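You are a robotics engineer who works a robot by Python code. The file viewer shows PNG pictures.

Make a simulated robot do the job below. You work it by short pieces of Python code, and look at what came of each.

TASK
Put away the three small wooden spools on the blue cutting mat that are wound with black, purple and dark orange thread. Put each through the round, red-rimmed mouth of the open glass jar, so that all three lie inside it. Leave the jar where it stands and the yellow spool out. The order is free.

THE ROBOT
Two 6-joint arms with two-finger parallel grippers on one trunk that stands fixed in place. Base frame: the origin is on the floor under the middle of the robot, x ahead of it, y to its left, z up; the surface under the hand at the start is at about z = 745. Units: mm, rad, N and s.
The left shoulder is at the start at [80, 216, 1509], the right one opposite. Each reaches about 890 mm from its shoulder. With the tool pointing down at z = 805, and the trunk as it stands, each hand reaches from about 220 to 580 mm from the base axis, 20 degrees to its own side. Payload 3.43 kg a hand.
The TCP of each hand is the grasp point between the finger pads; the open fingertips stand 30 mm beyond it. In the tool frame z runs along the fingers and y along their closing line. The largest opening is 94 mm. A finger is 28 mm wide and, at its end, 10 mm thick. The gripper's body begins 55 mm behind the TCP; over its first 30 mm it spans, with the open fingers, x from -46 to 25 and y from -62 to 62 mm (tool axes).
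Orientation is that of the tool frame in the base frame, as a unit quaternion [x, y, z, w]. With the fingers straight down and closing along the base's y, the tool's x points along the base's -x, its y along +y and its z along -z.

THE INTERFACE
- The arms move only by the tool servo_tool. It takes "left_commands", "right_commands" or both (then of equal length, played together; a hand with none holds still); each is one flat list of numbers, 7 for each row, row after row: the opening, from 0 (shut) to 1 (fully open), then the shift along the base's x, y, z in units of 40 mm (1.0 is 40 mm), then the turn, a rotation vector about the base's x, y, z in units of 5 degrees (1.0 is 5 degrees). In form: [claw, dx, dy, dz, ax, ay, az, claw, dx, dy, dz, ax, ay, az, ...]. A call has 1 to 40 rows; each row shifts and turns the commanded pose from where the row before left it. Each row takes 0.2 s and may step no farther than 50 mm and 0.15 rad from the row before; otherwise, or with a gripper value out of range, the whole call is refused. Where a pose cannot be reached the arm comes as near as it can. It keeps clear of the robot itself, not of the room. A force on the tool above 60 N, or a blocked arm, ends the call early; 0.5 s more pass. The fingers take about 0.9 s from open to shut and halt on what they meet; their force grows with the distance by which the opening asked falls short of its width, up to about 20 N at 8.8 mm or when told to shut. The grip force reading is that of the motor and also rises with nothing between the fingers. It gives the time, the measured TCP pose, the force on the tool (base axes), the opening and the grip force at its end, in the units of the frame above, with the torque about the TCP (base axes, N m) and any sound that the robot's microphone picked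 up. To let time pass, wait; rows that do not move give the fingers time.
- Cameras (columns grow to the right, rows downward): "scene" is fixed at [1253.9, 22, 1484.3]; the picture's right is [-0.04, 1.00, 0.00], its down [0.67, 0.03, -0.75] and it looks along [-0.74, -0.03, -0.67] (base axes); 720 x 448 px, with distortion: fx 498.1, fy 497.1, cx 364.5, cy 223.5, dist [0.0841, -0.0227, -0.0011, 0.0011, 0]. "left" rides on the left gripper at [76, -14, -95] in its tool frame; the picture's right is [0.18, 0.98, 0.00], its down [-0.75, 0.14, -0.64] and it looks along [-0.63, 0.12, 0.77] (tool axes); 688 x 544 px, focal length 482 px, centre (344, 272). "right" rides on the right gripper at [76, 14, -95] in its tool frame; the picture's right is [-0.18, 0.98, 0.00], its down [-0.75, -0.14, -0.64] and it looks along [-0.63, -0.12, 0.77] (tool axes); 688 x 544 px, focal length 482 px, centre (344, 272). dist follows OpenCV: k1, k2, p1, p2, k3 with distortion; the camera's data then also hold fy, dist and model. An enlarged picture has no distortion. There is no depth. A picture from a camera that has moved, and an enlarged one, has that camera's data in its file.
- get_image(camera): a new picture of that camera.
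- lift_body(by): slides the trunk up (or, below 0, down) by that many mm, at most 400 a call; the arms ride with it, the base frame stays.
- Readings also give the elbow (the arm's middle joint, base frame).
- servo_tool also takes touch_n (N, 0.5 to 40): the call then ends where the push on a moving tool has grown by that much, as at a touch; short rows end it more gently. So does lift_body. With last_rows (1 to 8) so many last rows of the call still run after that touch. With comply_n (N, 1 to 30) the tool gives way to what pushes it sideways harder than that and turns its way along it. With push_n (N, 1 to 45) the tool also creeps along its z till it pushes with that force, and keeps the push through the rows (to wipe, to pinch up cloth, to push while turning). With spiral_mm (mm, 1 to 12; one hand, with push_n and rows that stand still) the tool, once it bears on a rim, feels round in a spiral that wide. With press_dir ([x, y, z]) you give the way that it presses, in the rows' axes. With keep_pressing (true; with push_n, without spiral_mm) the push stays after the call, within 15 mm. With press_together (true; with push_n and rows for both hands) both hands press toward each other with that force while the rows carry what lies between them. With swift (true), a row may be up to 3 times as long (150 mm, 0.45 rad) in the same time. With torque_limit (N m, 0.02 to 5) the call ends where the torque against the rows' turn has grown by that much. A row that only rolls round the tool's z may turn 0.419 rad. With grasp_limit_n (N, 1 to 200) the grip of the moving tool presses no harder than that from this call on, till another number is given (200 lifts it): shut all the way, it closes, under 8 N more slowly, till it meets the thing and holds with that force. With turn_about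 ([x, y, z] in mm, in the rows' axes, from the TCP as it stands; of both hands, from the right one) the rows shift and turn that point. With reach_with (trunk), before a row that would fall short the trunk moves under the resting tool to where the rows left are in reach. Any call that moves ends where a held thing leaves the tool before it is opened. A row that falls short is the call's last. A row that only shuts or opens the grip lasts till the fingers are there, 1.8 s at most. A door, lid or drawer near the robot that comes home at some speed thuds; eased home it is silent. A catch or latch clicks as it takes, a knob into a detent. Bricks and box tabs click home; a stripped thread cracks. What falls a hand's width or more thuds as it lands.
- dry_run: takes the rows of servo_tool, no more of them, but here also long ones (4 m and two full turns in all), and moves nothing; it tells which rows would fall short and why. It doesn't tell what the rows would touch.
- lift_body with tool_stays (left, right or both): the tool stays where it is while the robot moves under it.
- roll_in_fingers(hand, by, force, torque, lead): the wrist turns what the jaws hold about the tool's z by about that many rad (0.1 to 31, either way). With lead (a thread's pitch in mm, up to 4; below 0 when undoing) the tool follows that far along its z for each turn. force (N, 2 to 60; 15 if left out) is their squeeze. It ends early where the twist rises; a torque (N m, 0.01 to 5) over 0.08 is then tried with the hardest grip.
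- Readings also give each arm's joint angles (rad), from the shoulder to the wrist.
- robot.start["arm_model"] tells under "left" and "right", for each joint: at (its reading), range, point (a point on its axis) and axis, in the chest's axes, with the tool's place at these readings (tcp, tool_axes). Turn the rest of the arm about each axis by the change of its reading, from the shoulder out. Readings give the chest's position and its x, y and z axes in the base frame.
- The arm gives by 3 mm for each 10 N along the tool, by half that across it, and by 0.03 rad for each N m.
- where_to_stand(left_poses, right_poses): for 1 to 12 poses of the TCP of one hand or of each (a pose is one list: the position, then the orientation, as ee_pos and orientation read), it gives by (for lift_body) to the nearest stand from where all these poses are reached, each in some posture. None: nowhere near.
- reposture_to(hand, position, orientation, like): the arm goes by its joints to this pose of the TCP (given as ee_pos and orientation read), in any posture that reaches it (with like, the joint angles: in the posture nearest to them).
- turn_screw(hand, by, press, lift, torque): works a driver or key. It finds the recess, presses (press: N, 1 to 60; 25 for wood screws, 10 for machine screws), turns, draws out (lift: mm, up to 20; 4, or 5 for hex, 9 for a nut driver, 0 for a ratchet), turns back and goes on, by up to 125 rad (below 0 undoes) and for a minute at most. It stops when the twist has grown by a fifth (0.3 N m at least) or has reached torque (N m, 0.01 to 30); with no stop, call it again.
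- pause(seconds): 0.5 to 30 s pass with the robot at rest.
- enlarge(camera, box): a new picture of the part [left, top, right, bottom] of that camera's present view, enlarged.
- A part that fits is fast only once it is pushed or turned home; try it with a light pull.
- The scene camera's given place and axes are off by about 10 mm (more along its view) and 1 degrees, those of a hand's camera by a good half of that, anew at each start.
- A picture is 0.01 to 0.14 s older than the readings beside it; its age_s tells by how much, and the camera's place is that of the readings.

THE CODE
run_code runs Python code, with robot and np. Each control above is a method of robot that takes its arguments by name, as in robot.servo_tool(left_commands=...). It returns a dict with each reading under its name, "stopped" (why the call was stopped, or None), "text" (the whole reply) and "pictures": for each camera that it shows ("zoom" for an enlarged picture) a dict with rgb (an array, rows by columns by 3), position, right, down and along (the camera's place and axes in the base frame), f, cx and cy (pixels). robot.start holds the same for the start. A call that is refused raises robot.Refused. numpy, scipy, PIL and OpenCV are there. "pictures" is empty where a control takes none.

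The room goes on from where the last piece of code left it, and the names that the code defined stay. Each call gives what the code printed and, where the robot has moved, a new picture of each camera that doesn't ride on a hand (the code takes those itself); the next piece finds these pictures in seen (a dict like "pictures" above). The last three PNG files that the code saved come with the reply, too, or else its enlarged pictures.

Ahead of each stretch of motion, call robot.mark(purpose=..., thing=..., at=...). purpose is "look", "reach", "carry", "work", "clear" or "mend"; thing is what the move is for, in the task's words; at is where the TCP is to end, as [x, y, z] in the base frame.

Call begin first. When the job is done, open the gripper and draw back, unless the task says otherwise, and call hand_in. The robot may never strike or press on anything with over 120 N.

Request:
begin()

```text
The code runs in /workdir/runs/start0.
t: 0.0
left_ee_pos: [594.1, 234.7, 1102.2]
left_orientation: [0.0, 1.0, 0.001, 0.0]
left_wrist_force: [-0.2, 0.2, 0.1]
left_ft_torque: [0.0, 0.0, 0.01]
left_grip_width: 94.3
left_grip_force: 0.1
left_joint angles: [0.035, 0.51, 0.0, 1.487, 0.0, -1.997, -0.035]
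left_elbow: [287.7, 226.6, 1210.1]
right_ee_pos: [682.7, -216.2, 1161.9]
right_orientation: [0.0, 1.0, 0.0, -0.001]
right_wrist_force: [-0.7, 0.4, -0.3]
right_ft_torque: [0.03, -0.03, -0.02]
right_grip_width: 94.0
right_grip_force: 0.1
right_joint angles: [0.0, 0.829, 0.0, 1.101, 0.0, -1.929, 0.0]
right_elbow: [369.5, -215.9, 1291.1]
trunk travel left (down, up): [-840.0, 0.0]
chest position: [1.3, -1.2, 1509.0]
chest axes: [[1.0, 0.0, -0.0003], [0.0, 1.0, 0.0], [0.0003, 0.0, 1.0]]
at 0 s; pictures: scene
```

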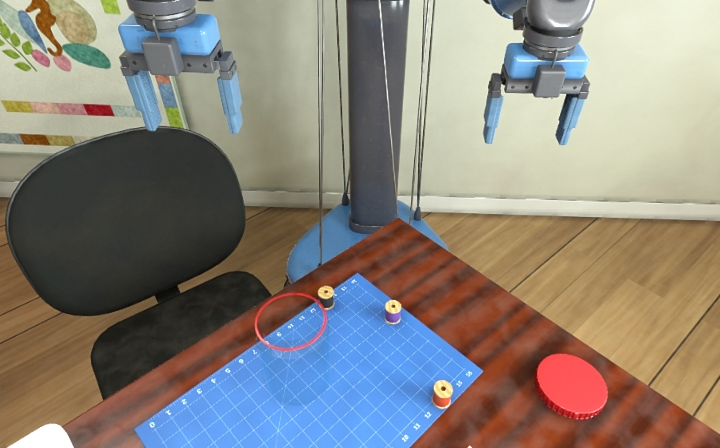

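```python
from PIL import Image
print(robot.start.keys())
print(robot.start['arm_model'])
P={}
for c in ['scene','left','right']:
    r=robot.get_image(camera=c)
    p=r['pictures'][c]; P[c]=p
    print(c,{k:v for k,v in p.items() if k!='rgb'})
Image.fromarray(P['left']['rgb']).save('l.png')
Image.fromarray(P['right']['rgb']).save('r.png')
z=robot.enlarge(camera='scene',box=[240,260,500,448])['pictures']['zoom']
print({k:v for k,v in z.items() if k!='rgb'}, z['rgb'].shape)
Image.fromarray(z['rgb']).save('z.png')
```

```text
dict_keys(['stopped', 'text', 't', 'left_ee_pos', 'left_orientation', 'left_wrist_force', 'left_ft_torque', 'left_grip_width', 'left_grip_force', 'left_joint angles', 'left_elbow', 'right_ee_pos', 'right_orientation', 'right_wrist_force', 'right_ft_torque', 'right_grip_width', 'right_grip_force', 'right_joint angles', 'right_elbow', 'trunk travel left (down, up)', 'chest position', 'chest axes', 'pictures', 'arm_model'])
{'left': {'at': [0.03578, 0.51033, 0.0, 1.4865, 0.0, -1.99683, -0.03578], 'range': [[-1.8675, 1.8675], [-1.15192, 2.16421], [0.0, 0.0], [0.03491, 2.56563], [-2.86234, 2.86234], [-2.00713, 2.00713], [-3.00197, 3.00197]], 'point': [[79.5, 215.6, 102.1], [79.5, 215.6, 0.2], [132.6, 217.5, -94.6], [288.8, 223.1, -297.9], [396.6, 227.0, -289.5], [593.0, 234.0, -200.2], [593.1, 234.0, -270.2]], 'axis': [[-0.0003, 0.0, 1.0], [0.0358, -0.9994, 0.0], [0.0, 0.0, 0.0], [0.0358, -0.9994, 0.0], [-0.9099, -0.0326, -0.4136], [0.0358, -0.9994, 0.0], [-0.0004, 0.0, 1.0]], 'slides': [False, False, False, False, False, False, False], 'tcp': [593.1, 234.0, -405.2], 'tool_axes': [[-1.0, 0.0, -0.0004], [0.0, 1.0, 0.0], [0.0004, 0.0, -1.0]]}, 'right': {'at': [0.0, 0.82816, 0.0, 1.10113, -0.00017, -1.92946, -0.00017], 'range': [[-1.8675, 1.8675], [-1.15192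, 2.16421], [0.0, 0.0], [0.03491, 2.56563], [-2.86234, 2.86234], [-2.00713, 2.00713], [-3.00197, 3.00197]], 'point': [[79.5, -215.6, 102.1], [79.5, -215.6, 0.2], [159.6, -215.6, -73.3], [371.6, -215.6, -217.5], [479.8, -215.6, -216.4], [682.0, -215.6, -140.6], [682.0, -215.7, -210.6]], 'axis': [[0.0003, 0.0, -1.0], [0.0, -1.0, 0.0], [0.0, 0.0, 0.0], [0.0, -1.0, 0.0], [0.9363, 0.0, 0.3513], [-0.0001, -1.0, 0.0001], [0.0003, -0.0001, -1.0]], 'slides': [False, False, False, False, False, False, False], 'tcp': [682.0, -215.7, -345.6], 'tool_axes': [[-1.0, 0.0, -0.0003], [0.0, 1.0, -0.0001], [0.0003, -0.0001, -1.0]]}}
scene {'position': array([1253.9,   22. , 1484.3]), 'right': array([-0.0444,  0.999 ,  0.    ]), 'down': array([ 0.6662,  0.0296, -0.7452]), 'along': array([-0.7445, -0.0331, -0.6668]), 'f': 498.1, 'cx': 364.5, 'cy': 223.5, 'fy': 497.1, 'dist': array([ 0.0841, -0.0227, -0.0011,  0.0011,  0.    ]), 'model': 'radial', 'age_s': 0.071}
left {'position': array([ 518.9,  219.2, 1197.5]), 'right': array([-1.844e-01,  9.828e-01, -8.000e-04]), 'down': array([0.7533, 0.1418, 0.6422]), 'along': array([ 0.6313,  0.1178, -0.7666]), 'f': 482.1, 'cx': 344.0, 'cy': 272.0, 'age_s': 0.081}
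right {'position': array([ 607.4, -202.4, 1256.2]), 'right': array([ 0.1834,  0.983 , -0.0012]), 'down': array([ 0.7552, -0.14  ,  0.6403]), 'along': array([ 0.6293, -0.1183, -0.7681]), 'f': 482.1, 'cx': 344.0, 'cy': 272.0, 'age_s': 0.089}
{'position': array([1253.9,   22. , 1484.3]), 'right': array([-0.0444,  0.999 ,  0.    ]), 'down': array([ 0.6662,  0.0296, -0.7452]), 'along': array([-0.7445, -0.0331, -0.6668]), 'f': 1208.8, 'cx': 347.0, 'cy': -88.2, 'age_s': 0.071} (450, 720, 3)
at 0 s; pictures: l.png, r.png, z.png
```

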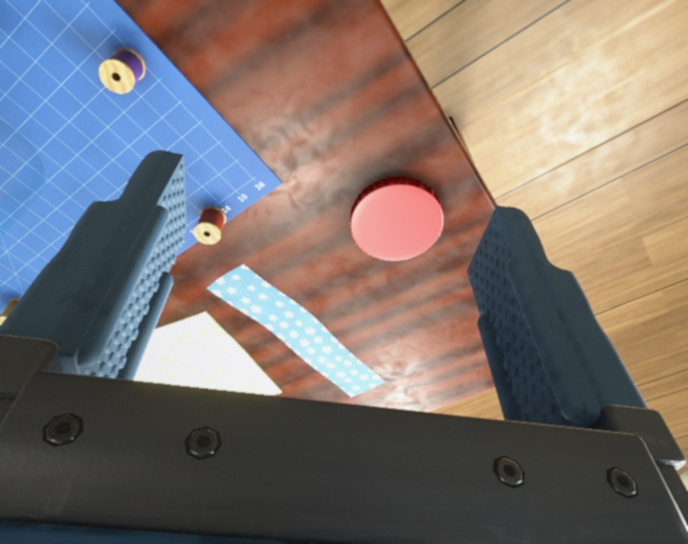

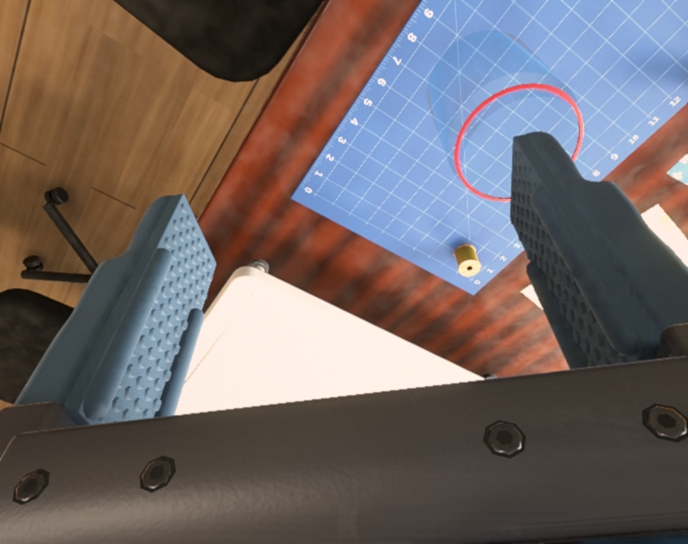

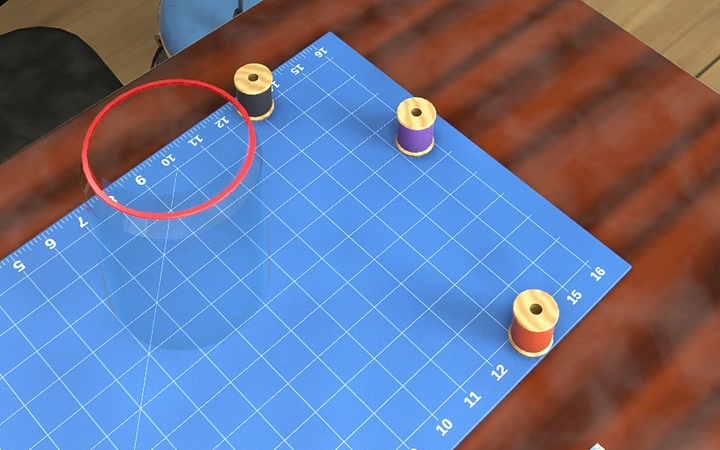

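```python
import cv2
def ray(p,u,v):
    if 'dist' in p:
        K=np.array([[p['f'],0,p['cx']],[0,p['fy'],p['cy']],[0,0,1]])
        x,y=cv2.undistortPoints(np.array([[[u,v]]],float),K,np.array(p['dist']))[0,0]
    else:
        x=(u-p['cx'])/p['f']; y=(v-p['cy'])/p.get('fy',p['f'])
    d=np.array(p['along'])+x*np.array(p['right'])+y*np.array(p['down'])
    return np.array(p['position'],float), d/np.linalg.norm(d)
def onz(p,u,v,z):
    o,d=ray(p,u,v); return o+d*(z-o[2])/d[2]
def tri(*obs):
    A=np.zeros((3,3));b=np.zeros(3);R=[]
    for p,u,v in obs:
        o,d=ray(p,u,v);M=np.eye(3)-np.outer(d,d);A+=M;b+=M@o;R.append((o,M))
    X=np.linalg.solve(A,b)
    return X.round(1),[round(np.linalg.norm(M@(X-o)),1) for o,M in R]
def proj(p,X):
    d=np.array(X,float)-p['position']
    z=d@p['along'];x=d@p['right']/z;y=d@p['down']/z
    if 'dist' in p:
        k1,k2,p1,p2,k3=p['dist'];r2=x*x+y*y;s=1+k1*r2+k2*r2*r2
        x,y=x*s+2*p1*x*y+p2*(r2+2*x*x), y*s+p1*(r2+2*y*y)+2*p2*x*y
    return np.array([p['cx']+p['f']*x,p['cy']+p.get('fy',p['f'])*y])
Z={}
def zoom(name,cam,box):
    p=robot.enlarge(camera=cam,box=box)['pictures']['zoom'];Z[name]=p
    Image.fromarray(p['rgb']).save(name+'.png');print(name,p['rgb'].shape);return p
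Z['s0']=z
zoom('s1','scene',[245,270,365,410])
zoom('l1','left',[70,20,310,260])
zoom('r1','right',[400,0,640,300])
```

```text
s1 (450, 720, 3)
l1 (544, 688, 3)
r1 (544, 688, 3)
at 0 s; pictures: s1.png, l1.png, r1.png
```

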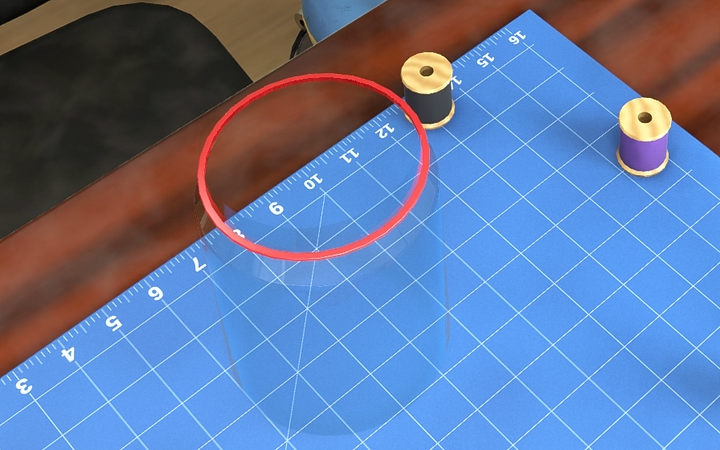

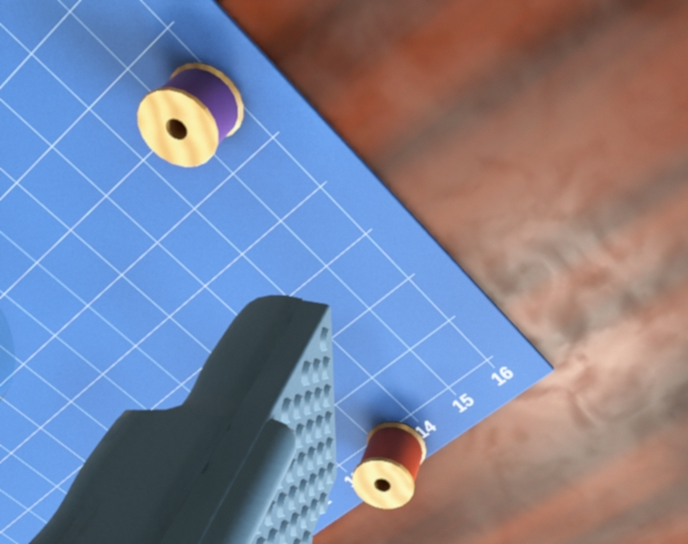

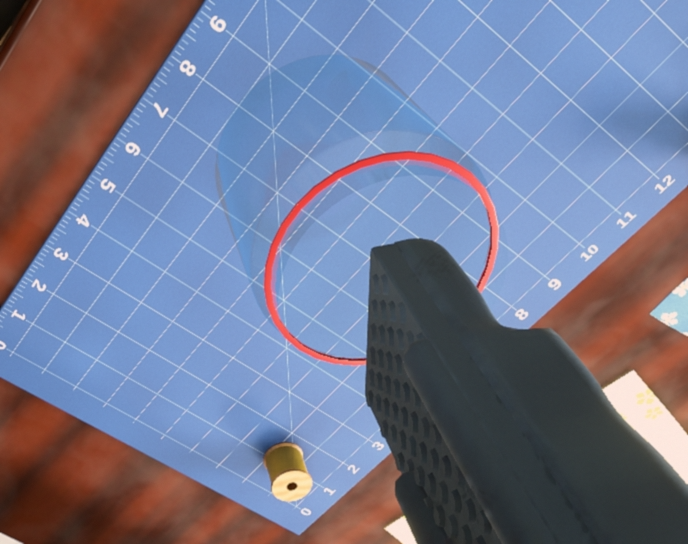

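```python
from scipy.optimize import least_squares
print('purple',tri((Z['s0'],416.5,112.5),(Z['l1'],176.5,129)))
print('orange',tri((Z['s0'],536,309.5),(Z['l1'],382.5,485)))
print('corner',tri((Z['s0'],631,266),(Z['l1'],553,369)))
print('corner0',tri((P['scene'],135,430),(P['right'],291,198)))
print('9',tri((Z['s1'],276,209),(Z['r1'],218,24)))
print('6',tri((Z['s1'],156,293),(Z['r1'],132,149)))
print('12',tri((Z['s0'],499,372),(Z['r1'],665,183)))
for zz in (775,780,785):
    print(zz,'black',onz(Z['s0'],253.5,77.5,zz),'purple',onz(Z['s0'],416.5,112.5,zz),onz(Z['l1'],176.5,129,zz),'orange',onz(Z['s0'],536,309.5,zz),onz(Z['l1'],382.5,485,zz))
def redpts(p,box=None):
    a=p['rgb'].astype(int);m=(a[...,0]>190)&(a[...,1]<125)&(a[...,0]-a[...,2]>70)&(a[...,2]>a[...,1]-12)
    if box is not None:
        mm=np.zeros_like(m);mm[box[1]:box[3],box[0]:box[2]]=1;m&=mm
    v,u=np.nonzero(m);return np.c_[u,v]
def rays(p,uv):
    d=p['along']+((uv[:,0]-p['cx'])/p['f'])[:,None]*p['right']+((uv[:,1]-p['cy'])/p['f'])[:,None]*p['down'];return d
def fitc(p,uv,z):
    d=rays(p,uv);X=p['position']+d*((z-p['position'][2])/d[:,2])[:,None]
    f=lambda c:np.hypot(X[:,0]-c[0],X[:,1]-c[1])-c[2]
    r=least_squares(f,[*X[:,:2].mean(0),45],loss='soft_l1');return r.x.round(1),r.fun.std().round(2)
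a=redpts(Z['s1'],[190,60,440,270]);b=redpts(Z['r1'],[255,140,510,375])
for zz in range(840,920,10):print(zz,fitc(Z['s1'],a,zz),fitc(Z['r1'],b,zz))
```

```text
purple (array([687.1,  50.9, 778.3]), [np.float64(3.1), np.float64(3.1)])
orange (array([840.8, 127.6, 775.4]), [np.float64(2.4), np.float64(2.4)])
corner (array([784.2, 200. , 741.2]), [np.float64(1.5), np.float64(1.5)])
corner0 (array([ 904.3, -331.6,  739.9]), [np.float64(7.1), np.float64(7.1)])
9 (array([ 727.6, -148.1,  743.2]), [np.float64(5.9), np.float64(5.9)])
6 (array([ 783.7, -201.6,  742.9]), [np.float64(6.1), np.float64(6.1)])
12 (array([861.8, 107.7, 739. ]), [np.float64(4.9), np.float64(4.9)])
775 black [654.55902106 -76.06732643 775.        ] purple [682.85298423  48.24642272 775.        ] [689.21160422  52.7601653  775.        ] orange [839.92781814 125.31467393 775.        ] [841.72934238 129.86997844 775.        ]
780 black [658.78389755 -75.37602989 780.        ] purple [686.87841082  48.06140635 780.        ] [687.19608227  54.72986748 780.        ] orange [842.84599226 124.58638777 780.        ] [837.90887679 130.92713846 780.        ]
785 black [663.00877404 -74.68473336 785.        ] purple [690.9038374   47.87638998 785.        ] [685.18056033  56.69956967 785.        ] orange [845.76416639 123.85810162 785.        ] [834.0884112  131.98429848 785.        ]
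840 (array([ 769.3, -116.9,   54.8]), np.float64(1.06)) (array([830.4, -81.4,  56. ]), np.float64(0.94))
850 (array([ 776.8, -114.8,   53.9]), np.float64(1.04)) (array([825. , -84.3,  54.7]), np.float64(0.92))
860 (array([ 784.3, -112.6,   53.1]), np.float64(1.02)) (array([819.6, -87.2,  53.4]), np.float64(0.89))
870 (array([ 791.9, -110.5,   52.2]), np.float64(1.01)) (array([814.3, -90.1,  52. ]), np.float64(0.87))
880 (array([ 799.4, -108.3,   51.4]), np.float64(0.99)) (array([808.9, -93. ,  50.7]), np.float64(0.85))
890 (array([ 806.9, -106.1,   50.5]), np.float64(0.97)) (array([803.6, -95.9,  49.3]), np.float64(0.83))
900 (array([ 814.4, -104. ,   49.7]), np.float64(0.96)) (array([798.2, -98.8,  48. ]), np.float64(0.8))
910 (array([ 822. , -101.8,   48.8]), np.float64(0.94)) (array([ 792.9, -101.7,   46.6]), np.float64(0.78))
at 0 s; pictures: none, as the robot has not moved
```

```python
def projN(p,X):
    d=X-p['position']
    z=d@p['along'];x=d@p['right']/z;y=d@p['down']/z
    if 'dist' in p:
        k1,k2,p1,p2,k3=p['dist'];r2=x*x+y*y;s=1+k1*r2+k2*r2*r2
        x,y=x*s+2*p1*x*y+p2*(r2+2*x*x), y*s+p1*(r2+2*y*y)+2*p2*x*y
    return np.stack([p['cx']+p['f']*x,p['cy']+p.get('fy',p['f'])*y],-1)
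c0=onz(P['scene'],135,430,745);c1=onz(Z['s0'],330.5,32,745);c2=onz(Z['s0'],631,266,745)
print(c0,c1,c2,np.linalg.norm(c1-c0),np.linalg.norm(c2-c1),onz(P['right'],291,198,745),onz(P['right'],474,295,745))
print('table corner',onz(P['scene'],398,218,743),onz(P['scene'],720,437,743),onz(P['scene'],65,424,743))
eu=(c1-c0)/np.linalg.norm(c1-c0);ev=np.array([eu[1],-eu[0],0])
print(eu,ev)
zoom('s2','scene',[130,260,490,448])
U,V=np.meshgrid(np.arange(-20,480,.5),np.arange(-20,330,.5))
X=c0+U[...,None]*eu+V[...,None]*ev
for n,p in [('a',Z['s2']),('b',P['right']),('c',P['left'])]:
    m=projN(p,X).astype(np.float32)
    Image.fromarray(cv2.remap(p['rgb'],m[...,0],m[...,1],cv2.INTER_LINEAR)).save(n+'.png')
```

```text
[ 907.07089146 -336.77556479  745.        ] [577.71542192 -21.69828288 745.        ] [786.40863776 197.63166109 745.        ] 455.7946016513339 302.7515196637829 [ 898.46249809 -323.30417645  745.        ] [1102.60141226 -105.34550612  745.        ]
table corner [404.21937685  59.95442163 743.        ] [872.81709183 525.13209138 743.        ] [ 899.20293955 -444.73814255  743.        ]
[-0.72259625  0.69127032  0.        ] [0.69127032 0.72259625 0.        ]
s2 (450, 720, 3)
at 0 s; pictures: a.png, b.png, c.png
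```

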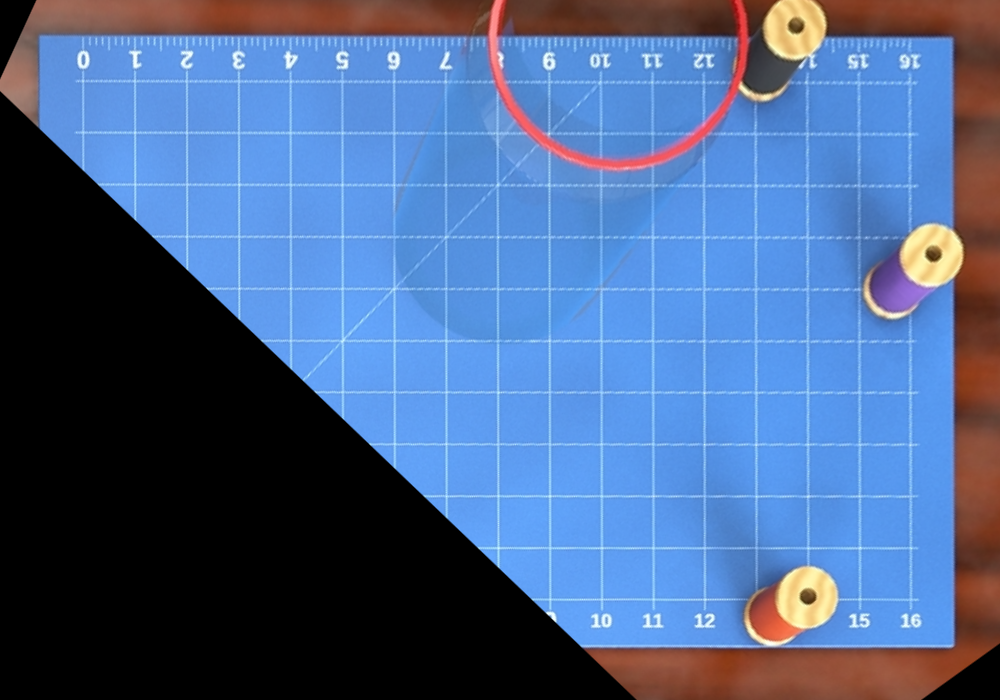

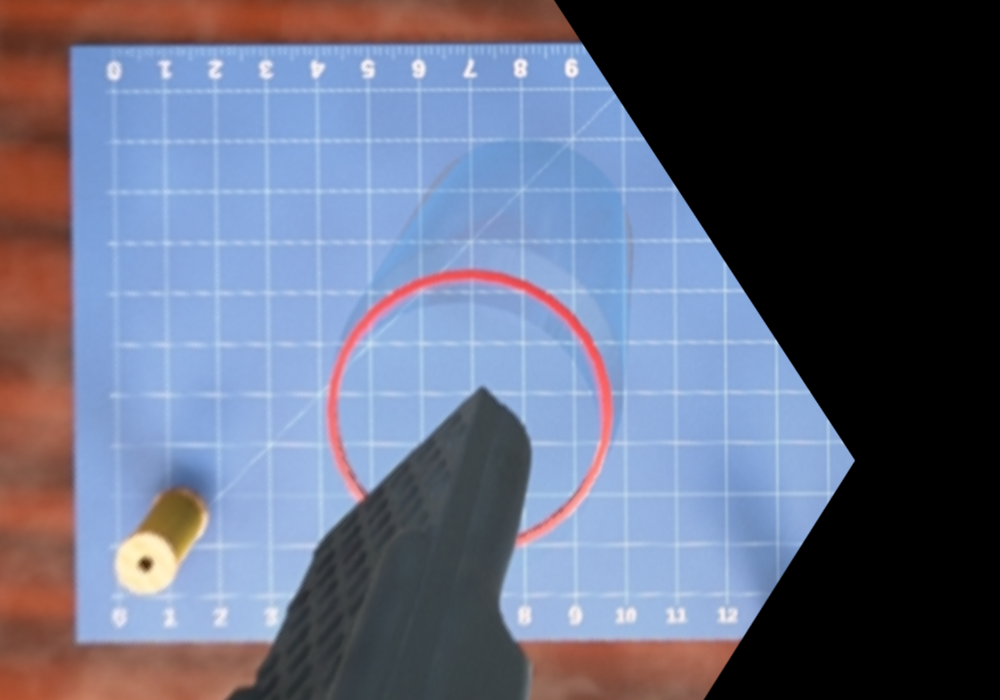

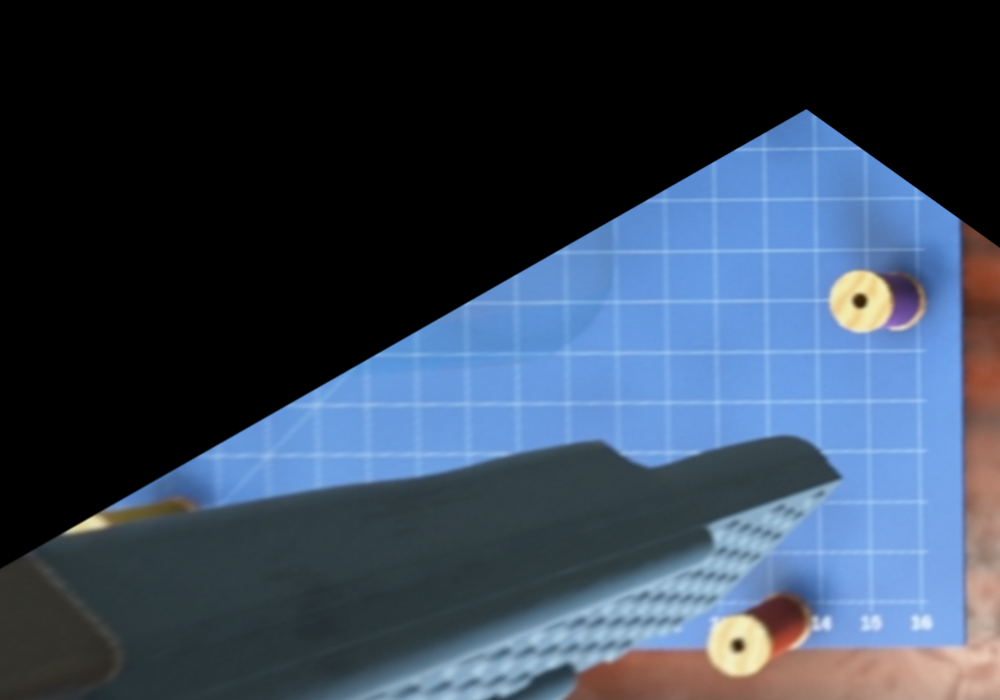

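```python
from scipy.spatial.transform import Rotation as Rot
def gridpts(p,g2p,rng=.28):
    out=[];n=41;t=np.linspace(-.4,.4,n);A,B=np.meshgrid(t,t);H,W=p['rgb'].shape[:2]
    img=p['rgb'].astype(np.float32)
    for i in range(1,16):
      for j in range(1,10):
        m=g2p(np.stack([A+i,B+j],-1)).astype(np.float32)
        if m[...,0].min()<1 or m[...,1].min()<1 or m[...,0].max()>W-2 or m[...,1].max()>H-2: continue
        a=cv2.remap(img,m[...,0],m[...,1],cv2.INTER_CUBIC)
        if not ((a[...,2]>140)&(a[...,2]>a[...,0]+10)).all(): continue
        if np.median(a[...,2]-a[...,1])<35: continue
        g=a[...,0]+a[...,1];res=[]
        for ax in (0,1):
            pr=np.median(g,axis=ax);pr=pr-np.polyval(np.polyfit(t,pr,1),t);pr-=np.median(pr)
            k=np.argmax(pr)
            if pr[k]<12 or abs(t[k])>rng: break
            w=np.clip(pr[k-4:k+5]-pr[k]*.3,0,None);res.append((w*t[k-4:k+5]).sum()/w.sum())
        if len(res)==2: out.append([i,j,*g2p(np.array([i+res[0],j+res[1]]))])
    return np.array(out)
def viaH(p,ij,px):
    M=np.linalg.lstsq(np.c_[np.array(ij,float),np.ones(len(ij))],np.array(px,float),rcond=None)[0]
    def f(g):
        q=g@M[:2]+M[2];return projN(p,c0+(q[...,:1]*.5-20)*eu+(q[...,1:]*.5-20)*ev)
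    return f
VIEWS=[]
fa=([(0,0),(16,0),(16,10)],[(83,81),(910,83),(911,599)])
fb=([(0,0),(0,10),(10,10),(9,0)],[(114,90),(119,596),(626,594),(572,88)])
fc=([(16,10),(16,2),(13,1),(8,5)],[(922,601),(917,198),(764,149),(517,354)])
for cam,p,f in [('scene',Z['s2'],fa),('right',P['right'],fb),('left',P['left'],fc)]:
    g=gridpts(p,viaH(p,*f));print(cam,len(g));VIEWS.append((cam,p,g))
CI={'scene':0,'left':1,'right':2}
def corr(cam,p,x=None):
    x=SOL if x is None else x
    e=x[5+6*CI[cam]:11+6*CI[cam]]
    R=np.c_[p['right'],p['down'],p['along']];R2=R@Rot.from_rotvec(np.radians(e[3:])).as_matrix()
    q=dict(p);q.update(position=p['position']+R@e[:3],right=R2[:,0],down=R2[:,1],along=R2[:,2]);return q
def gridX(g,x=None):
    x=SOL if x is None else x
    a=np.radians(x[3]);u=np.array([np.cos(a),np.sin(a),0]);v=np.array([u[1],-u[0],0])
    return x[:3]+x[4]*(g[...,:1]*u+g[...,1:2]*v)
def bundle():
    global SOL
    nv=len(VIEWS)
    def res(x):
        r=[]
        for k,(cam,p,g) in enumerate(VIEWS):
            q=corr(cam,p,x);e=x[23+6*k:29+6*k];Rk=Rot.from_rotvec(np.radians(e[3:])).as_matrix()
            q['position']=q['position']+e[:3]
            for n in('right','down','along'):q[n]=Rk@q[n]
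            d=((projN(q,gridX(g,x))-g[:,2:])/.4).ravel()
            r.append(d/(1+(d/3)**2)**.25);r.append(e[:3]/.7);r.append(e[3:]/.1)
        r.append(x[5:8]/np.array([7,7,12]));r.append(x[8:11]/.7)
        for k in(11,17):r.append(x[k:k+3]/3.5);r.append(x[k+3:k+6]/.4)
        r.append([(x[2]-747)/4]);return np.concatenate(r)
    s=least_squares(res,np.r_[SOL[:23],np.zeros(6*nv)]);SOL=s.x
    sd=np.sqrt(np.diag(np.linalg.inv(s.jac.T@s.jac)))
    print('mat',SOL[:5].round(2),sd[:5].round(2),'rms',np.sqrt(np.mean(s.fun**2)).round(2));print(SOL[5:23].reshape(3,6).round(2))
np.set_printoptions(suppress=True,linewidth=160)
SOL=np.r_[c0+21.5*eu+21*ev,np.degrees(np.arctan2(eu[1],eu[0])),25.6,np.zeros(18)]
bundle()
def objs():
    s0=corr('scene',Z['s0']);s1=corr('scene',Z['s1']);l1=corr('left',Z['l1']);r1=corr('right',Z['r1'])
    pu=tri((s0,416.5,112.5),(l1,176.5,129));og=tri((s0,536,309.5),(l1,382.5,485))
    print('purple',pu,'orange',og,'black',onz(s0,253.5,77.5,pu[0][2]).round(1))
    da=rays(s1,a_);db=rays(r1,b_)
    def f(c):
        r=[]
        for p,d in((s1,da),(r1,db)):
            X=p['position']+d*((c[2]-p['position'][2])/d[:,2])[:,None];r.append(np.hypot(X[:,0]-c[0],X[:,1]-c[1])-c[3])
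        return np.concatenate(r)
    s=least_squares(f,[805,-100,886,50],loss='soft_l1');print('jar',s.x.round(1),np.percentile(s.fun,[1,99]).round(1))
a_=a;b_=b
objs()
```

```text
scene 90
right 66
left 41
mat [ 903.16 -293.16  747.93  136.4    25.33] [3.49 3.35 3.16 0.24 0.17] rms 0.33
[[ 3.31  6.13 15.4   0.25  0.17 -0.22]
 [ 1.49 -1.64 -4.02 -0.55 -0.28  0.2 ]
 [-0.82  2.81  3.28 -0.24  0.1   0.3 ]]
purple (array([687.2,  53.7, 781.4]), [np.float64(0.1), np.float64(0.1)]) orange (array([840.3, 128.9, 781.3]), [np.float64(0.2), np.float64(0.2)]) black [660.  -67.4 781.4]
jar [808.8 -97.1 892.5  49.2] [-1.8  1.8]
at 0 s; pictures: none, as the robot has not moved
```

```python
sc=corr('scene',P['scene'])
for zz in (430,480,530):print('post',onz(sc,168,305,zz).round())
for u,v in[(170,127),(230,160),(245,210),(30,160)]:
    print(u,v,[onz(sc,u,v,zz).round().tolist() for zz in (700,800,900)])
AM=robot.start['arm_model']
def fk(h,q,chz):
    m=AM[h];R=np.eye(3);t=np.zeros(3);pts=[]
    for k in range(7):
        ax=np.array(m['axis'][k]);pt=np.array(m['point'][k]);pts.append(R@pt+t)
        if k==2: continue
        Rk=Rot.from_rotvec(ax/np.linalg.norm(ax)*(q[k]-m['at'][k])).as_matrix()
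        t=R@(pt-Rk@pt)+t;R=R@Rk
    o=np.array([1,0,chz-1.5])
    return R@np.array(m['tcp'])+t+o,R@np.array(m['tool_axes']).T,np.array(pts)+o
IDX=[0,1,3,4,5,6]
def ik(h,pos,R,chz,q0=None):
    m=AM[h];rg=np.array(m['range'])[IDX].copy();rg[2,0]=.25
    def full(x):q=np.zeros(7);q[IDX]=x;return q
    def f(x):
        p,Rr,_=fk(h,full(x),chz);return np.r_[p-pos,200*Rot.from_matrix(Rr@R.T).as_rotvec()]
    s=least_squares(f,[0,.8,1.1,0,-1.3,0] if q0 is None else q0,bounds=(rg[:,0],rg[:,1]))
    return full(s.x),np.linalg.norm(s.fun)
R0=np.diag([-1.,1,-1])
def ori(yaw,tilt):return Rot.from_euler('z',yaw,degrees=True).as_matrix()@Rot.from_euler('y',-tilt,degrees=True).as_matrix()@R0
for chz in (1229,1159,1109,1069):
    print('---',chz)
    for h,n,pos,yaw,tl in[('right','black',[655,-69,783],14,22),('right','blackup',[690,-75,930],12,22),('right','purple',[682,51,783],24,22),('right','jarup',[803,-98,945],9,22),('right','jar',[803,-98,858],9,22),('left','orange',[832,130,780],-7,34),('left','jarup',[801,-94,945],-23,34),('left','jar',[801,-94,870],-23,34)]:
        q,e=ik(h,np.array(pos,float),ori(yaw,tl),chz);print(h,n,q.round(2),round(e,1),fk(h,q,chz)[2][3].round())
zoom('g1','scene',[470,30,610,150]);zoom('g2','scene',[110,10,260,140]);zoom('s3','scene',[410,370,480,415])
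```

```text
post [ 424. -522.  430.]
post [ 463. -496.  480.]
post [ 503. -469.  530.]
170 127 [[-16.0, -596.0, 700.0], [148.0, -515.0, 800.0], [312.0, -434.0, 900.0]]
230 160 [[140.0, -383.0, 700.0], [284.0, -330.0, 800.0], [428.0, -277.0, 900.0]]
245 210 [[345.0, -297.0, 700.0], [462.0, -255.0, 800.0], [580.0, -213.0, 900.0]]
30 160 [[175.0, -893.0, 700.0], [314.0, -774.0, 800.0], [453.0, -654.0, 900.0]]
--- 1229
right black [-0.25  0.48  0.    1.36 -0.   -1.46  0.01] 0.0 [ 275. -166.  923.]
right blackup [-0.23  0.71  0.    1.45 -0.01 -1.77  0.02] 0.0 [ 337. -156.  976.]
right purple [-0.42  0.7   0.    0.99  0.   -1.3  -0.  ] 0.0 [ 320. -110.  974.]
right jarup [-0.16  1.09  0.    0.73 -0.   -1.44  0.  ] 0.0 [ 414. -161. 1093.]
right jar [-0.16  1.09  0.    0.45 -0.   -1.16  0.01] 0.0 [ 415. -161. 1094.]
left orange [-0.11  1.04  0.    0.25  0.01 -0.66 -0.02] 13.5 [ 409.  179. 1075.]
left jarup [-0.41  1.19  0.    0.46 -0.   -1.06  0.01] 0.0 [ 402.   77. 1127.]
left jar [-0.41  1.17  0.    0.25 -0.   -0.81  0.01] 9.6 [ 401.   78. 1122.]
--- 1159
right black [-0.25  0.53  0.    1.5  -0.   -1.65  0.01] 0.0 [ 289. -162.  864.]
right blackup [-0.23  0.81  0.    1.49 -0.01 -1.92  0.02] 0.0 [ 361. -150.  935.]
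right purple [-0.42  0.72  0.    1.16  0.   -1.5  -0.  ] 0.0 [ 325. -107.  911.]
right jarup [-0.16  1.16  0.    0.8  -0.   -1.58  0.  ] 0.0 [ 423. -160. 1048.]
right jar [-0.16  1.08  0.    0.7  -0.   -1.39  0.  ] 0.0 [ 413. -161. 1019.]
left orange [-0.11  1.    0.    0.55  0.01 -0.96 -0.01] 0.0 [403. 179. 993.]
left jarup [-0.41  1.22  0.    0.61 -0.   -1.24  0.01] 0.0 [ 405.   76. 1069.]
left jar [-0.41  1.19  0.    0.44 -0.   -1.04  0.01] 0.0 [ 402.   77. 1058.]
--- 1109
right black [-0.25  0.59  0.    1.57 -0.   -1.78  0.01] 0.0 [ 305. -158.  827.]
right blackup [-0.23  0.9   0.    1.5  -0.01 -2.01  0.01] 1.8 [ 379. -146.  910.]
right purple [-0.42  0.77  0.    1.24  0.   -1.62 -0.  ] 0.0 [ 334. -103.  872.]
right jarup [-0.16  1.24  0.    0.8  -0.   -1.65  0.  ] 0.0 [ 431. -158. 1025.]
right jar [-0.16  1.12  0.    0.77 -0.   -1.51  0.  ] 0.0 [ 418. -160.  983.]
left orange [-0.11  0.98  0.    0.74  0.01 -1.13 -0.01] 0.0 [401. 180. 938.]
left jarup [-0.41  1.29  0.    0.63 -0.   -1.32  0.01] 0.0 [ 410.   74. 1042.]
left jar [-0.41  1.2   0.    0.58 -0.   -1.18  0.01] 0.0 [ 403.   77. 1011.]
--- 1069
right black [-0.25  0.64  0.    1.61 -0.   -1.87  0.01] 0.0 [ 320. -154.  800.]
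right blackup [-0.23  0.95  0.    1.49 -0.01 -2.01  0.01] 16.8 [ 389. -143.  889.]
right purple [-0.42  0.81  0.    1.29  0.   -1.72 -0.  ] 0.0 [344. -99. 845.]
right jarup [-0.16  1.32  0.    0.77 -0.   -1.7   0.  ] 0.0 [ 436. -158. 1012.]
right jar [-0.16  1.17  0.    0.8  -0.   -1.58  0.  ] 0.0 [ 424. -159.  960.]
left orange [-0.11  1.    0.    0.83  0.01 -1.24 -0.01] 0.0 [404. 179. 904.]
left jarup [-0.41  1.36  0.    0.61 -0.   -1.37  0.  ] 0.0 [ 413.   72. 1027.]
left jar [-0.41  1.24  0.    0.62 -0.   -1.27  0.01] 0.0 [406.  75. 985.]
g1 (450, 720, 3)
g2 (450, 720, 3)
s3 (450, 720, 3)
at 0 s; pictures: g1.png, g2.png, s3.png
```

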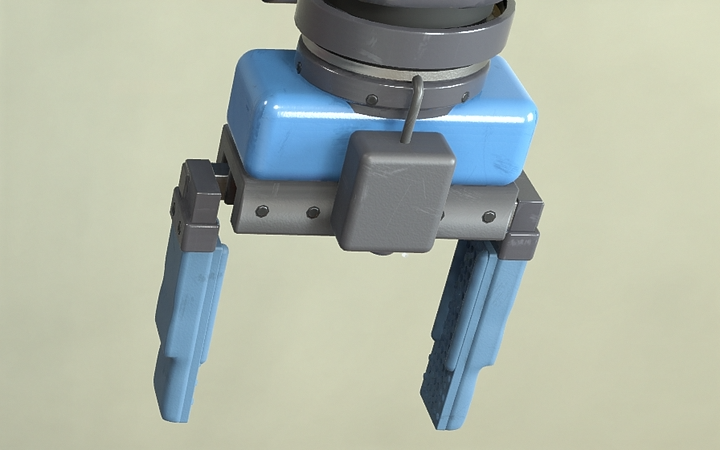

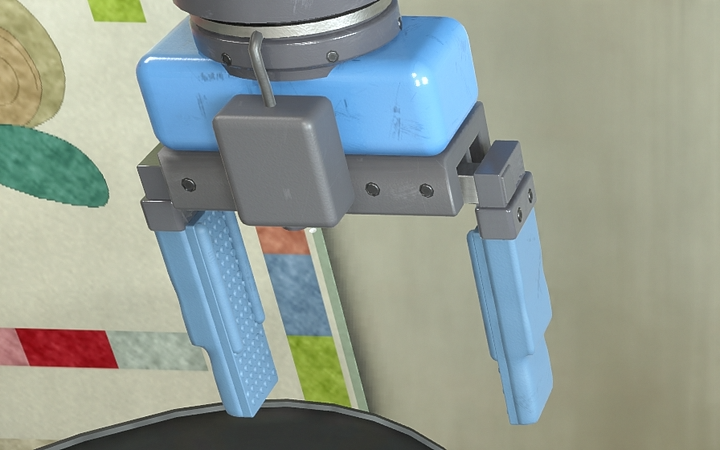

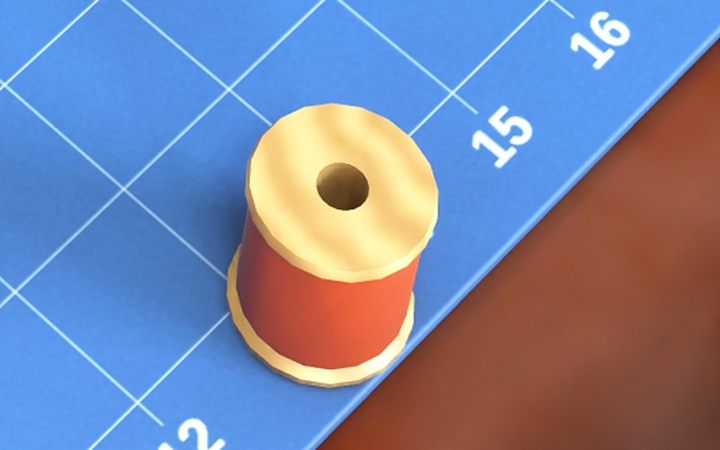

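```python
from scipy.special import comb
LAST=robot.start
def pose(h):return np.array(LAST[h+'_ee_pos'],float),Rot.from_quat(LAST[h+'_orientation']).as_matrix()
def curve(pts,rad=45):
    pts=[np.array(p,float) for p in pts];out=[pts[0]]
    rads=rad if np.ndim(rad) else [rad]*len(pts)
    for k in range(1,len(pts)-1):
        a,b,c=pts[k-1:k+2];la,lc=np.linalg.norm(a-b),np.linalg.norm(c-b)
        A=b+(a-b)/la*min(rads[k-1],la*(.95 if k==1 else .5));C=b+(c-b)/lc*min(rads[k-1],lc*(.95 if k==len(pts)-2 else .5))
        out+=[(1-t)**2*A+2*t*(1-t)*b+t*t*C for t in np.linspace(0,1,15)]
    out.append(pts[-1]);out=np.array(out);s=np.r_[0,np.cumsum(np.linalg.norm(np.diff(out,axis=0),axis=1))]
    return out,s
def plan(h,pts,R1,claw,n=None,step=36,rad=45,tw=(0,1),cw=None,start=None):
    p0,Ra=pose(h) if start is None else start
    c,s=curve([p0]+list(pts),rad);rv=Rot.from_matrix(R1@Ra.T).as_rotvec()
    if n is None:n=int(np.ceil(max(s[-1]/step,np.linalg.norm(rv)/(tw[1]-tw[0])/.11)))+2
    k=np.arange(n);v=np.minimum(1,np.minimum((k+1)/2.5,(n-k)/3.2));f=np.r_[0,np.cumsum(v)]/v.sum()
    X=np.stack([np.interp(f*s[-1],s,c[:,i]) for i in range(3)],1);g=np.clip((f-tw[0])/(tw[1]-tw[0]),0,1)
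    cl=np.full(n,float(claw)) if cw is None else np.interp(f[1:],cw[1:],[cw[0],claw])
    rows=np.c_[cl,np.diff(X,axis=0)/40,np.diff(g)[:,None]*rv/np.radians(5)]
    return rows,X
def flat(r):return [float(x) for x in np.asarray(r).ravel()]
def show(r,hs=('left','right')):
    global LAST;LAST=r;print('t',r['t'],'stopped',r['stopped'],'chest',r['chest position'])
    for h in hs:print(h,*[r[h+k] for k in('_ee_pos','_orientation','_wrist_force','_grip_width','_grip_force','_joint angles','_elbow')])
    for l in r['text'].split('\n'):
        if not l.startswith(('left_','right_','t:','chest','trunk')):print('  >',l)
def go(**kw):
    hs=[h for h in('left','right') if h in kw]
    for h in hs:kw[h+'_commands']=flat(kw.pop(h))
    r=robot.servo_tool(**kw);show(r,hs);return r
SP={'black':np.array([660,-67.4,781.4]),'purple':np.array([687.2,53.7,781.4]),'orange':np.array([840.3,128.9,781.3])}
def gpos(n,R):return SP[n]-[0,0,7.5]-20*R[:,2]
Rb=ori(12,25);Rp=ori(20,25);Ro=ori(-8,38)
hb=gpos('black',Rb)-80*Rb[:,2];print(gpos('black',Rb),hb)
rr,_=plan('right',[[hb[0],hb[1],1150]],Rb,.64,n=9)
rl,_=plan('left',[[700,235,1130]],Ro,.64,n=9)
print(robot.dry_run(left_commands=flat(rl),right_commands=flat(rr))['text'])
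for chz in(1221,1109):
  for h,p,R in[('left',[700,235,842],Ro),('right',hb,Rb)]:
    q,e=ik(h,np.array(p,float),R,chz);print(h,q.round(2),round(e,1),fk(h,q,chz)[2][3].round())
```

```text
[651.73233923 -69.15734555 792.02615574] [618.66169613 -76.18672774 864.5307787 ]
every row is in reach
left [ 0.07  0.45  0.    1.54  0.13 -1.34 -0.2 ] 0.0 [270. 230. 909.]
right [-0.26  0.43  0.    1.73 -0.02 -1.72  0.04] 0.0 [ 259. -168.  905.]
left [ 0.07  0.58  0.    1.69  0.13 -1.62 -0.16] 0.0 [310. 233. 825.]
right [-0.26  0.61  0.    1.84 -0.02 -2.01  0.04] 0.0 [ 309. -154.  831.]
at 0 s; pictures: scene
```

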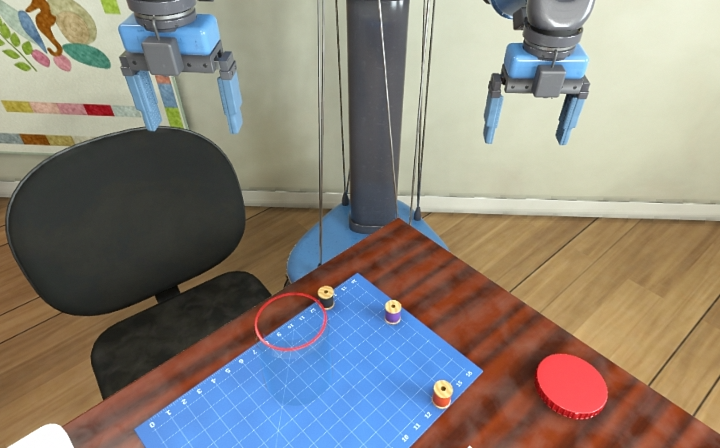

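```python
Rb=ori(12,28)
for p in ([642,-71,855],[655,-69,880],[690,-75,940],[730,-83,958]):
    q,e=ik('right',np.array(p,float),Rb,1109);print(p,q.round(2),round(e,1))
def totool(h,X,r=None):
    r=LAST if r is None else r
    return Rot.from_quat(r[h+'_orientation']).as_matrix().T@(np.array(X)-r[h+'_ee_pos'])
def ontoolplane(h,p,u,v,ax,val,r=None):
    o,d=ray(p,u,v);a=totool(h,o,r);b=totool(h,o+d,r)-a;return (a+b*(val-a[ax])/b[ax]).round(1)
L=corr('left',P['left']);Rr=corr('right',P['right'])
print('left tips',[ontoolplane('left',L,u,v,2,30) for u,v in[(182,154),(186,247),(497,207),(468,268)]])
print('right tips',[ontoolplane('right',Rr,u,v,2,30) for u,v in[(185,195),(216,262),(513,138),(511,220)]])
print('rail edge L',[ontoolplane('left',L,330,406,0,x) for x in(12,16,20,25)])
g1=corr('scene',Z['g1'])
print('rail front bottom edge',[ontoolplane('left',g1,470,237,0,x) for x in(-12,-16,-20,-25)])
print('blue bottom edge',[ontoolplane('left',g1,490,183,0,x) for x in(-20,-25,-30)])
print('grey box bottom',ontoolplane('left',g1,385,252,0,-46))
print('holder',ontoolplane('left',g1,533,259,0,-12),ontoolplane('left',g1,186,251,0,-12),ontoolplane('left',g1,527,262,0,-14),ontoolplane('left',g1,496,365,0,-14))
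```

```text
[642, -71, 855] [-0.26  0.61  0.    1.77 -0.03 -1.89  0.04] 0.0
[655, -69, 880] [-0.26  0.68  0.    1.73 -0.02 -1.92  0.03] 0.0
[690, -75, 940] [-0.23  0.86  0.    1.59 -0.01 -1.96  0.01] 0.0
[730, -83, 958] [-0.2   0.97  0.    1.41  0.   -1.89 -0.01] 0.0
left tips [array([  7.6, -49.5,  30. ]), array([-26.6, -49.4,  30. ]), array([ 7. , 46.4, 30. ]), array([-18.2,  46. ,  30. ])]
right tips [array([  7.1, -47.2,  30. ]), array([-18.8, -47.2,  30. ]), array([ 7.1, 47.3, 30. ]), array([-20.2,  47.6,  30. ])]
rail edge L [array([ 12. ,  -4.9, -51.6]), array([ 16. ,  -5.4, -54.3]), array([ 20.,  -6., -57.]), array([ 25. ,  -6.7, -60.4])]
rail front bottom edge [array([-12. ,  39.6, -46.3]), array([-16. ,  38.1, -48.3]), array([-20. ,  36.5, -50.3]), array([-25. ,  34.6, -52.8])]
blue bottom edge [array([-20. ,  37.9, -70.9]), array([-25. ,  36. , -73.3]), array([-30. ,  34. , -75.6])]
grey box bottom [-46.   -0.9 -57. ]
holder [-12.   64.5 -38.2] [-12.  -61.2 -38.1] [-14.   61.9 -38. ] [-14.   62.6   4.9]
at 0 s; pictures: none, as the robot has not moved
```

```python
rr,_=plan('right',[[642,-71,1150]],Rb,.64,n=9)
rl,_=plan('left',[[700,235,1135]],Ro,.64,n=9)
robot.mark(purpose='reach',thing='black spool',at=gpos('black',Rb).round().tolist())
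go(left=rl,right=rr)
def addview(cam):
    r=robot.get_image(camera=cam);p=r['pictures'][cam];q=corr(cam,p)
    g=gridpts(p,lambda g:projN(q,gridX(g)));print(cam,'grid pts',len(g))
    if len(g)>=8:VIEWS.append((cam,p,g))
    Image.fromarray(p['rgb']).save(cam+'.png');return p
pr1=addview('right');pl1=addview('left')
r=robot.lift_body(by=-292);show(r)
```

```text
t 2.3 stopped None chest [1.3, -1.0, 1509.0]
left [700.3, 234.7, 1135.4] [0.067, 0.944, -0.026, 0.322] [0.2, -0.7, 0.4] 60.2 0.1 [0.075, 0.454, 0.0, 1.545, 0.141, -1.354, -0.202] [271.4, 230.6, 1200.2]
right [641.6, -69.4, 1149.5] [-0.1, 0.965, 0.027, 0.242] [-0.2, -0.2, 0.6] 60.0 0.1 [-0.26, 0.456, 0.0, 1.656, -0.021, -1.62, 0.047] [266.4, -168.6, 1198.4]
  > left joints allow a turn about the tool's z of: [2.793, -3.142]
  > right joints allow a turn about the tool's z of: [2.967, -2.967]
right grid pts 22
left grid pts 0
t 6.2 stopped None chest [-0.2, 1.1, 1215.4]
left [700.6, 234.8, 843.7] [0.067, 0.944, -0.025, 0.323] [1.3, -0.4, 0.2] 60.2 0.0 [0.077, 0.456, 0.0, 1.548, 0.141, -1.356, -0.201] [272.3, 229.3, 907.1]
right [642.1, -71.2, 858.7] [-0.101, 0.965, 0.026, 0.242] [0.7, 0.2, 0.3] 60.0 0.0 [-0.262, 0.457, 0.0, 1.66, -0.023, -1.627, 0.045] [266.8, -168.0, 908.8]
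at 6 s; pictures: scene, right.png, left.png
```

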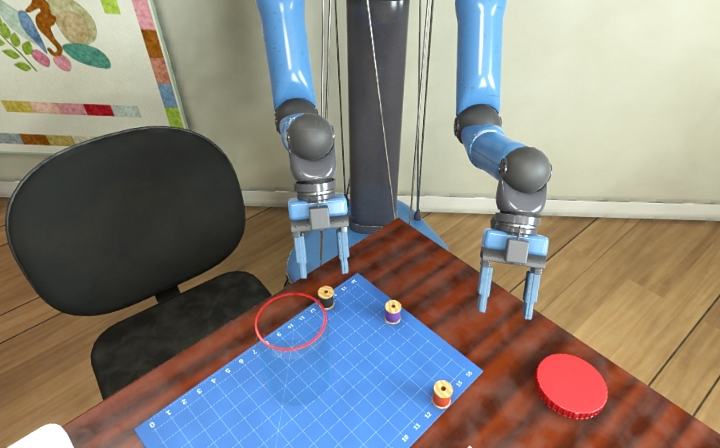

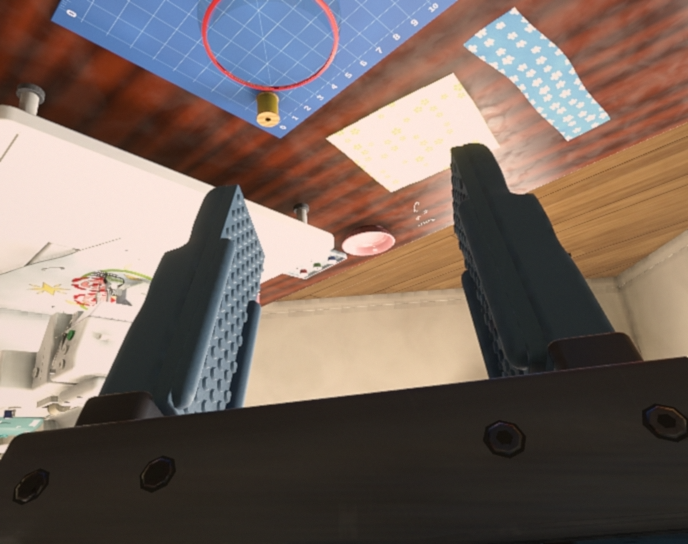

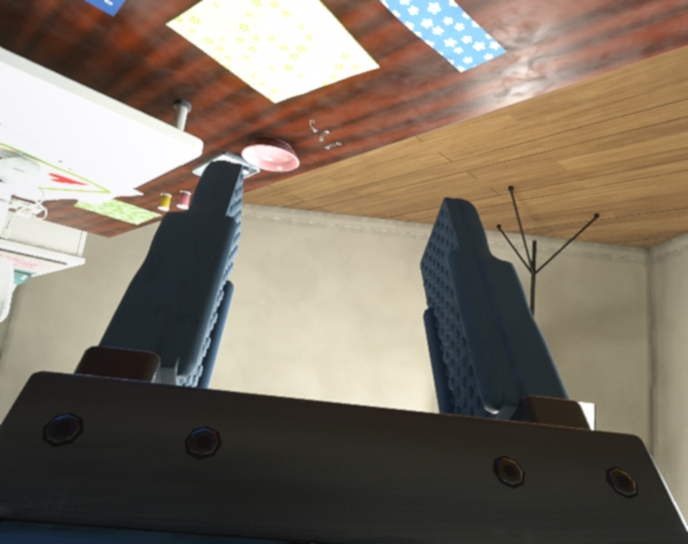

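```python
r=robot.lift_body(by=-110,tool_stays='both');show(r)
pr2=addview('right');pl2=addview('left')
bundle();objs()
```

```text
t 8.3 stopped None chest [1.4, 0.5, 1105.4]
left [698.8, 234.4, 842.7] [0.067, 0.944, -0.025, 0.323] [0.0, 0.2, 0.5] 60.2 0.1 [0.077, 0.588, 0.0, 1.7, 0.138, -1.639, -0.162] [311.6, 233.5, 824.4]
right [642.1, -71.3, 858.7] [-0.101, 0.965, 0.026, 0.242] [-0.3, -0.2, 0.3] 60.0 0.2 [-0.26, 0.621, 0.0, 1.772, -0.024, -1.902, 0.038] [313.8, -151.3, 830.5]
right grid pts 25
left grid pts 14
mat [ 900.17 -292.39  747.2   136.49   25.36] [1.59 2.52 1.44 0.16 0.07] rms 0.33
[[ 5.16  4.02 17.43  0.25  0.11 -0.28]
 [ 2.49 -4.97 -6.45 -0.59 -0.18  0.13]
 [-2.03 -0.21  1.45 -0.24  0.08  0.22]]
purple (array([683.5,  54.5, 781. ]), [np.float64(0.0), np.float64(0.0)]) orange (array([836.7, 130. , 780.9]), [np.float64(0.2), np.float64(0.2)]) black [656.6 -66.7 781. ]
jar [805.2 -97.  891.3  49.4] [-2.4  1.9]
at 8 s; pictures: scene, right.png, left.png
```

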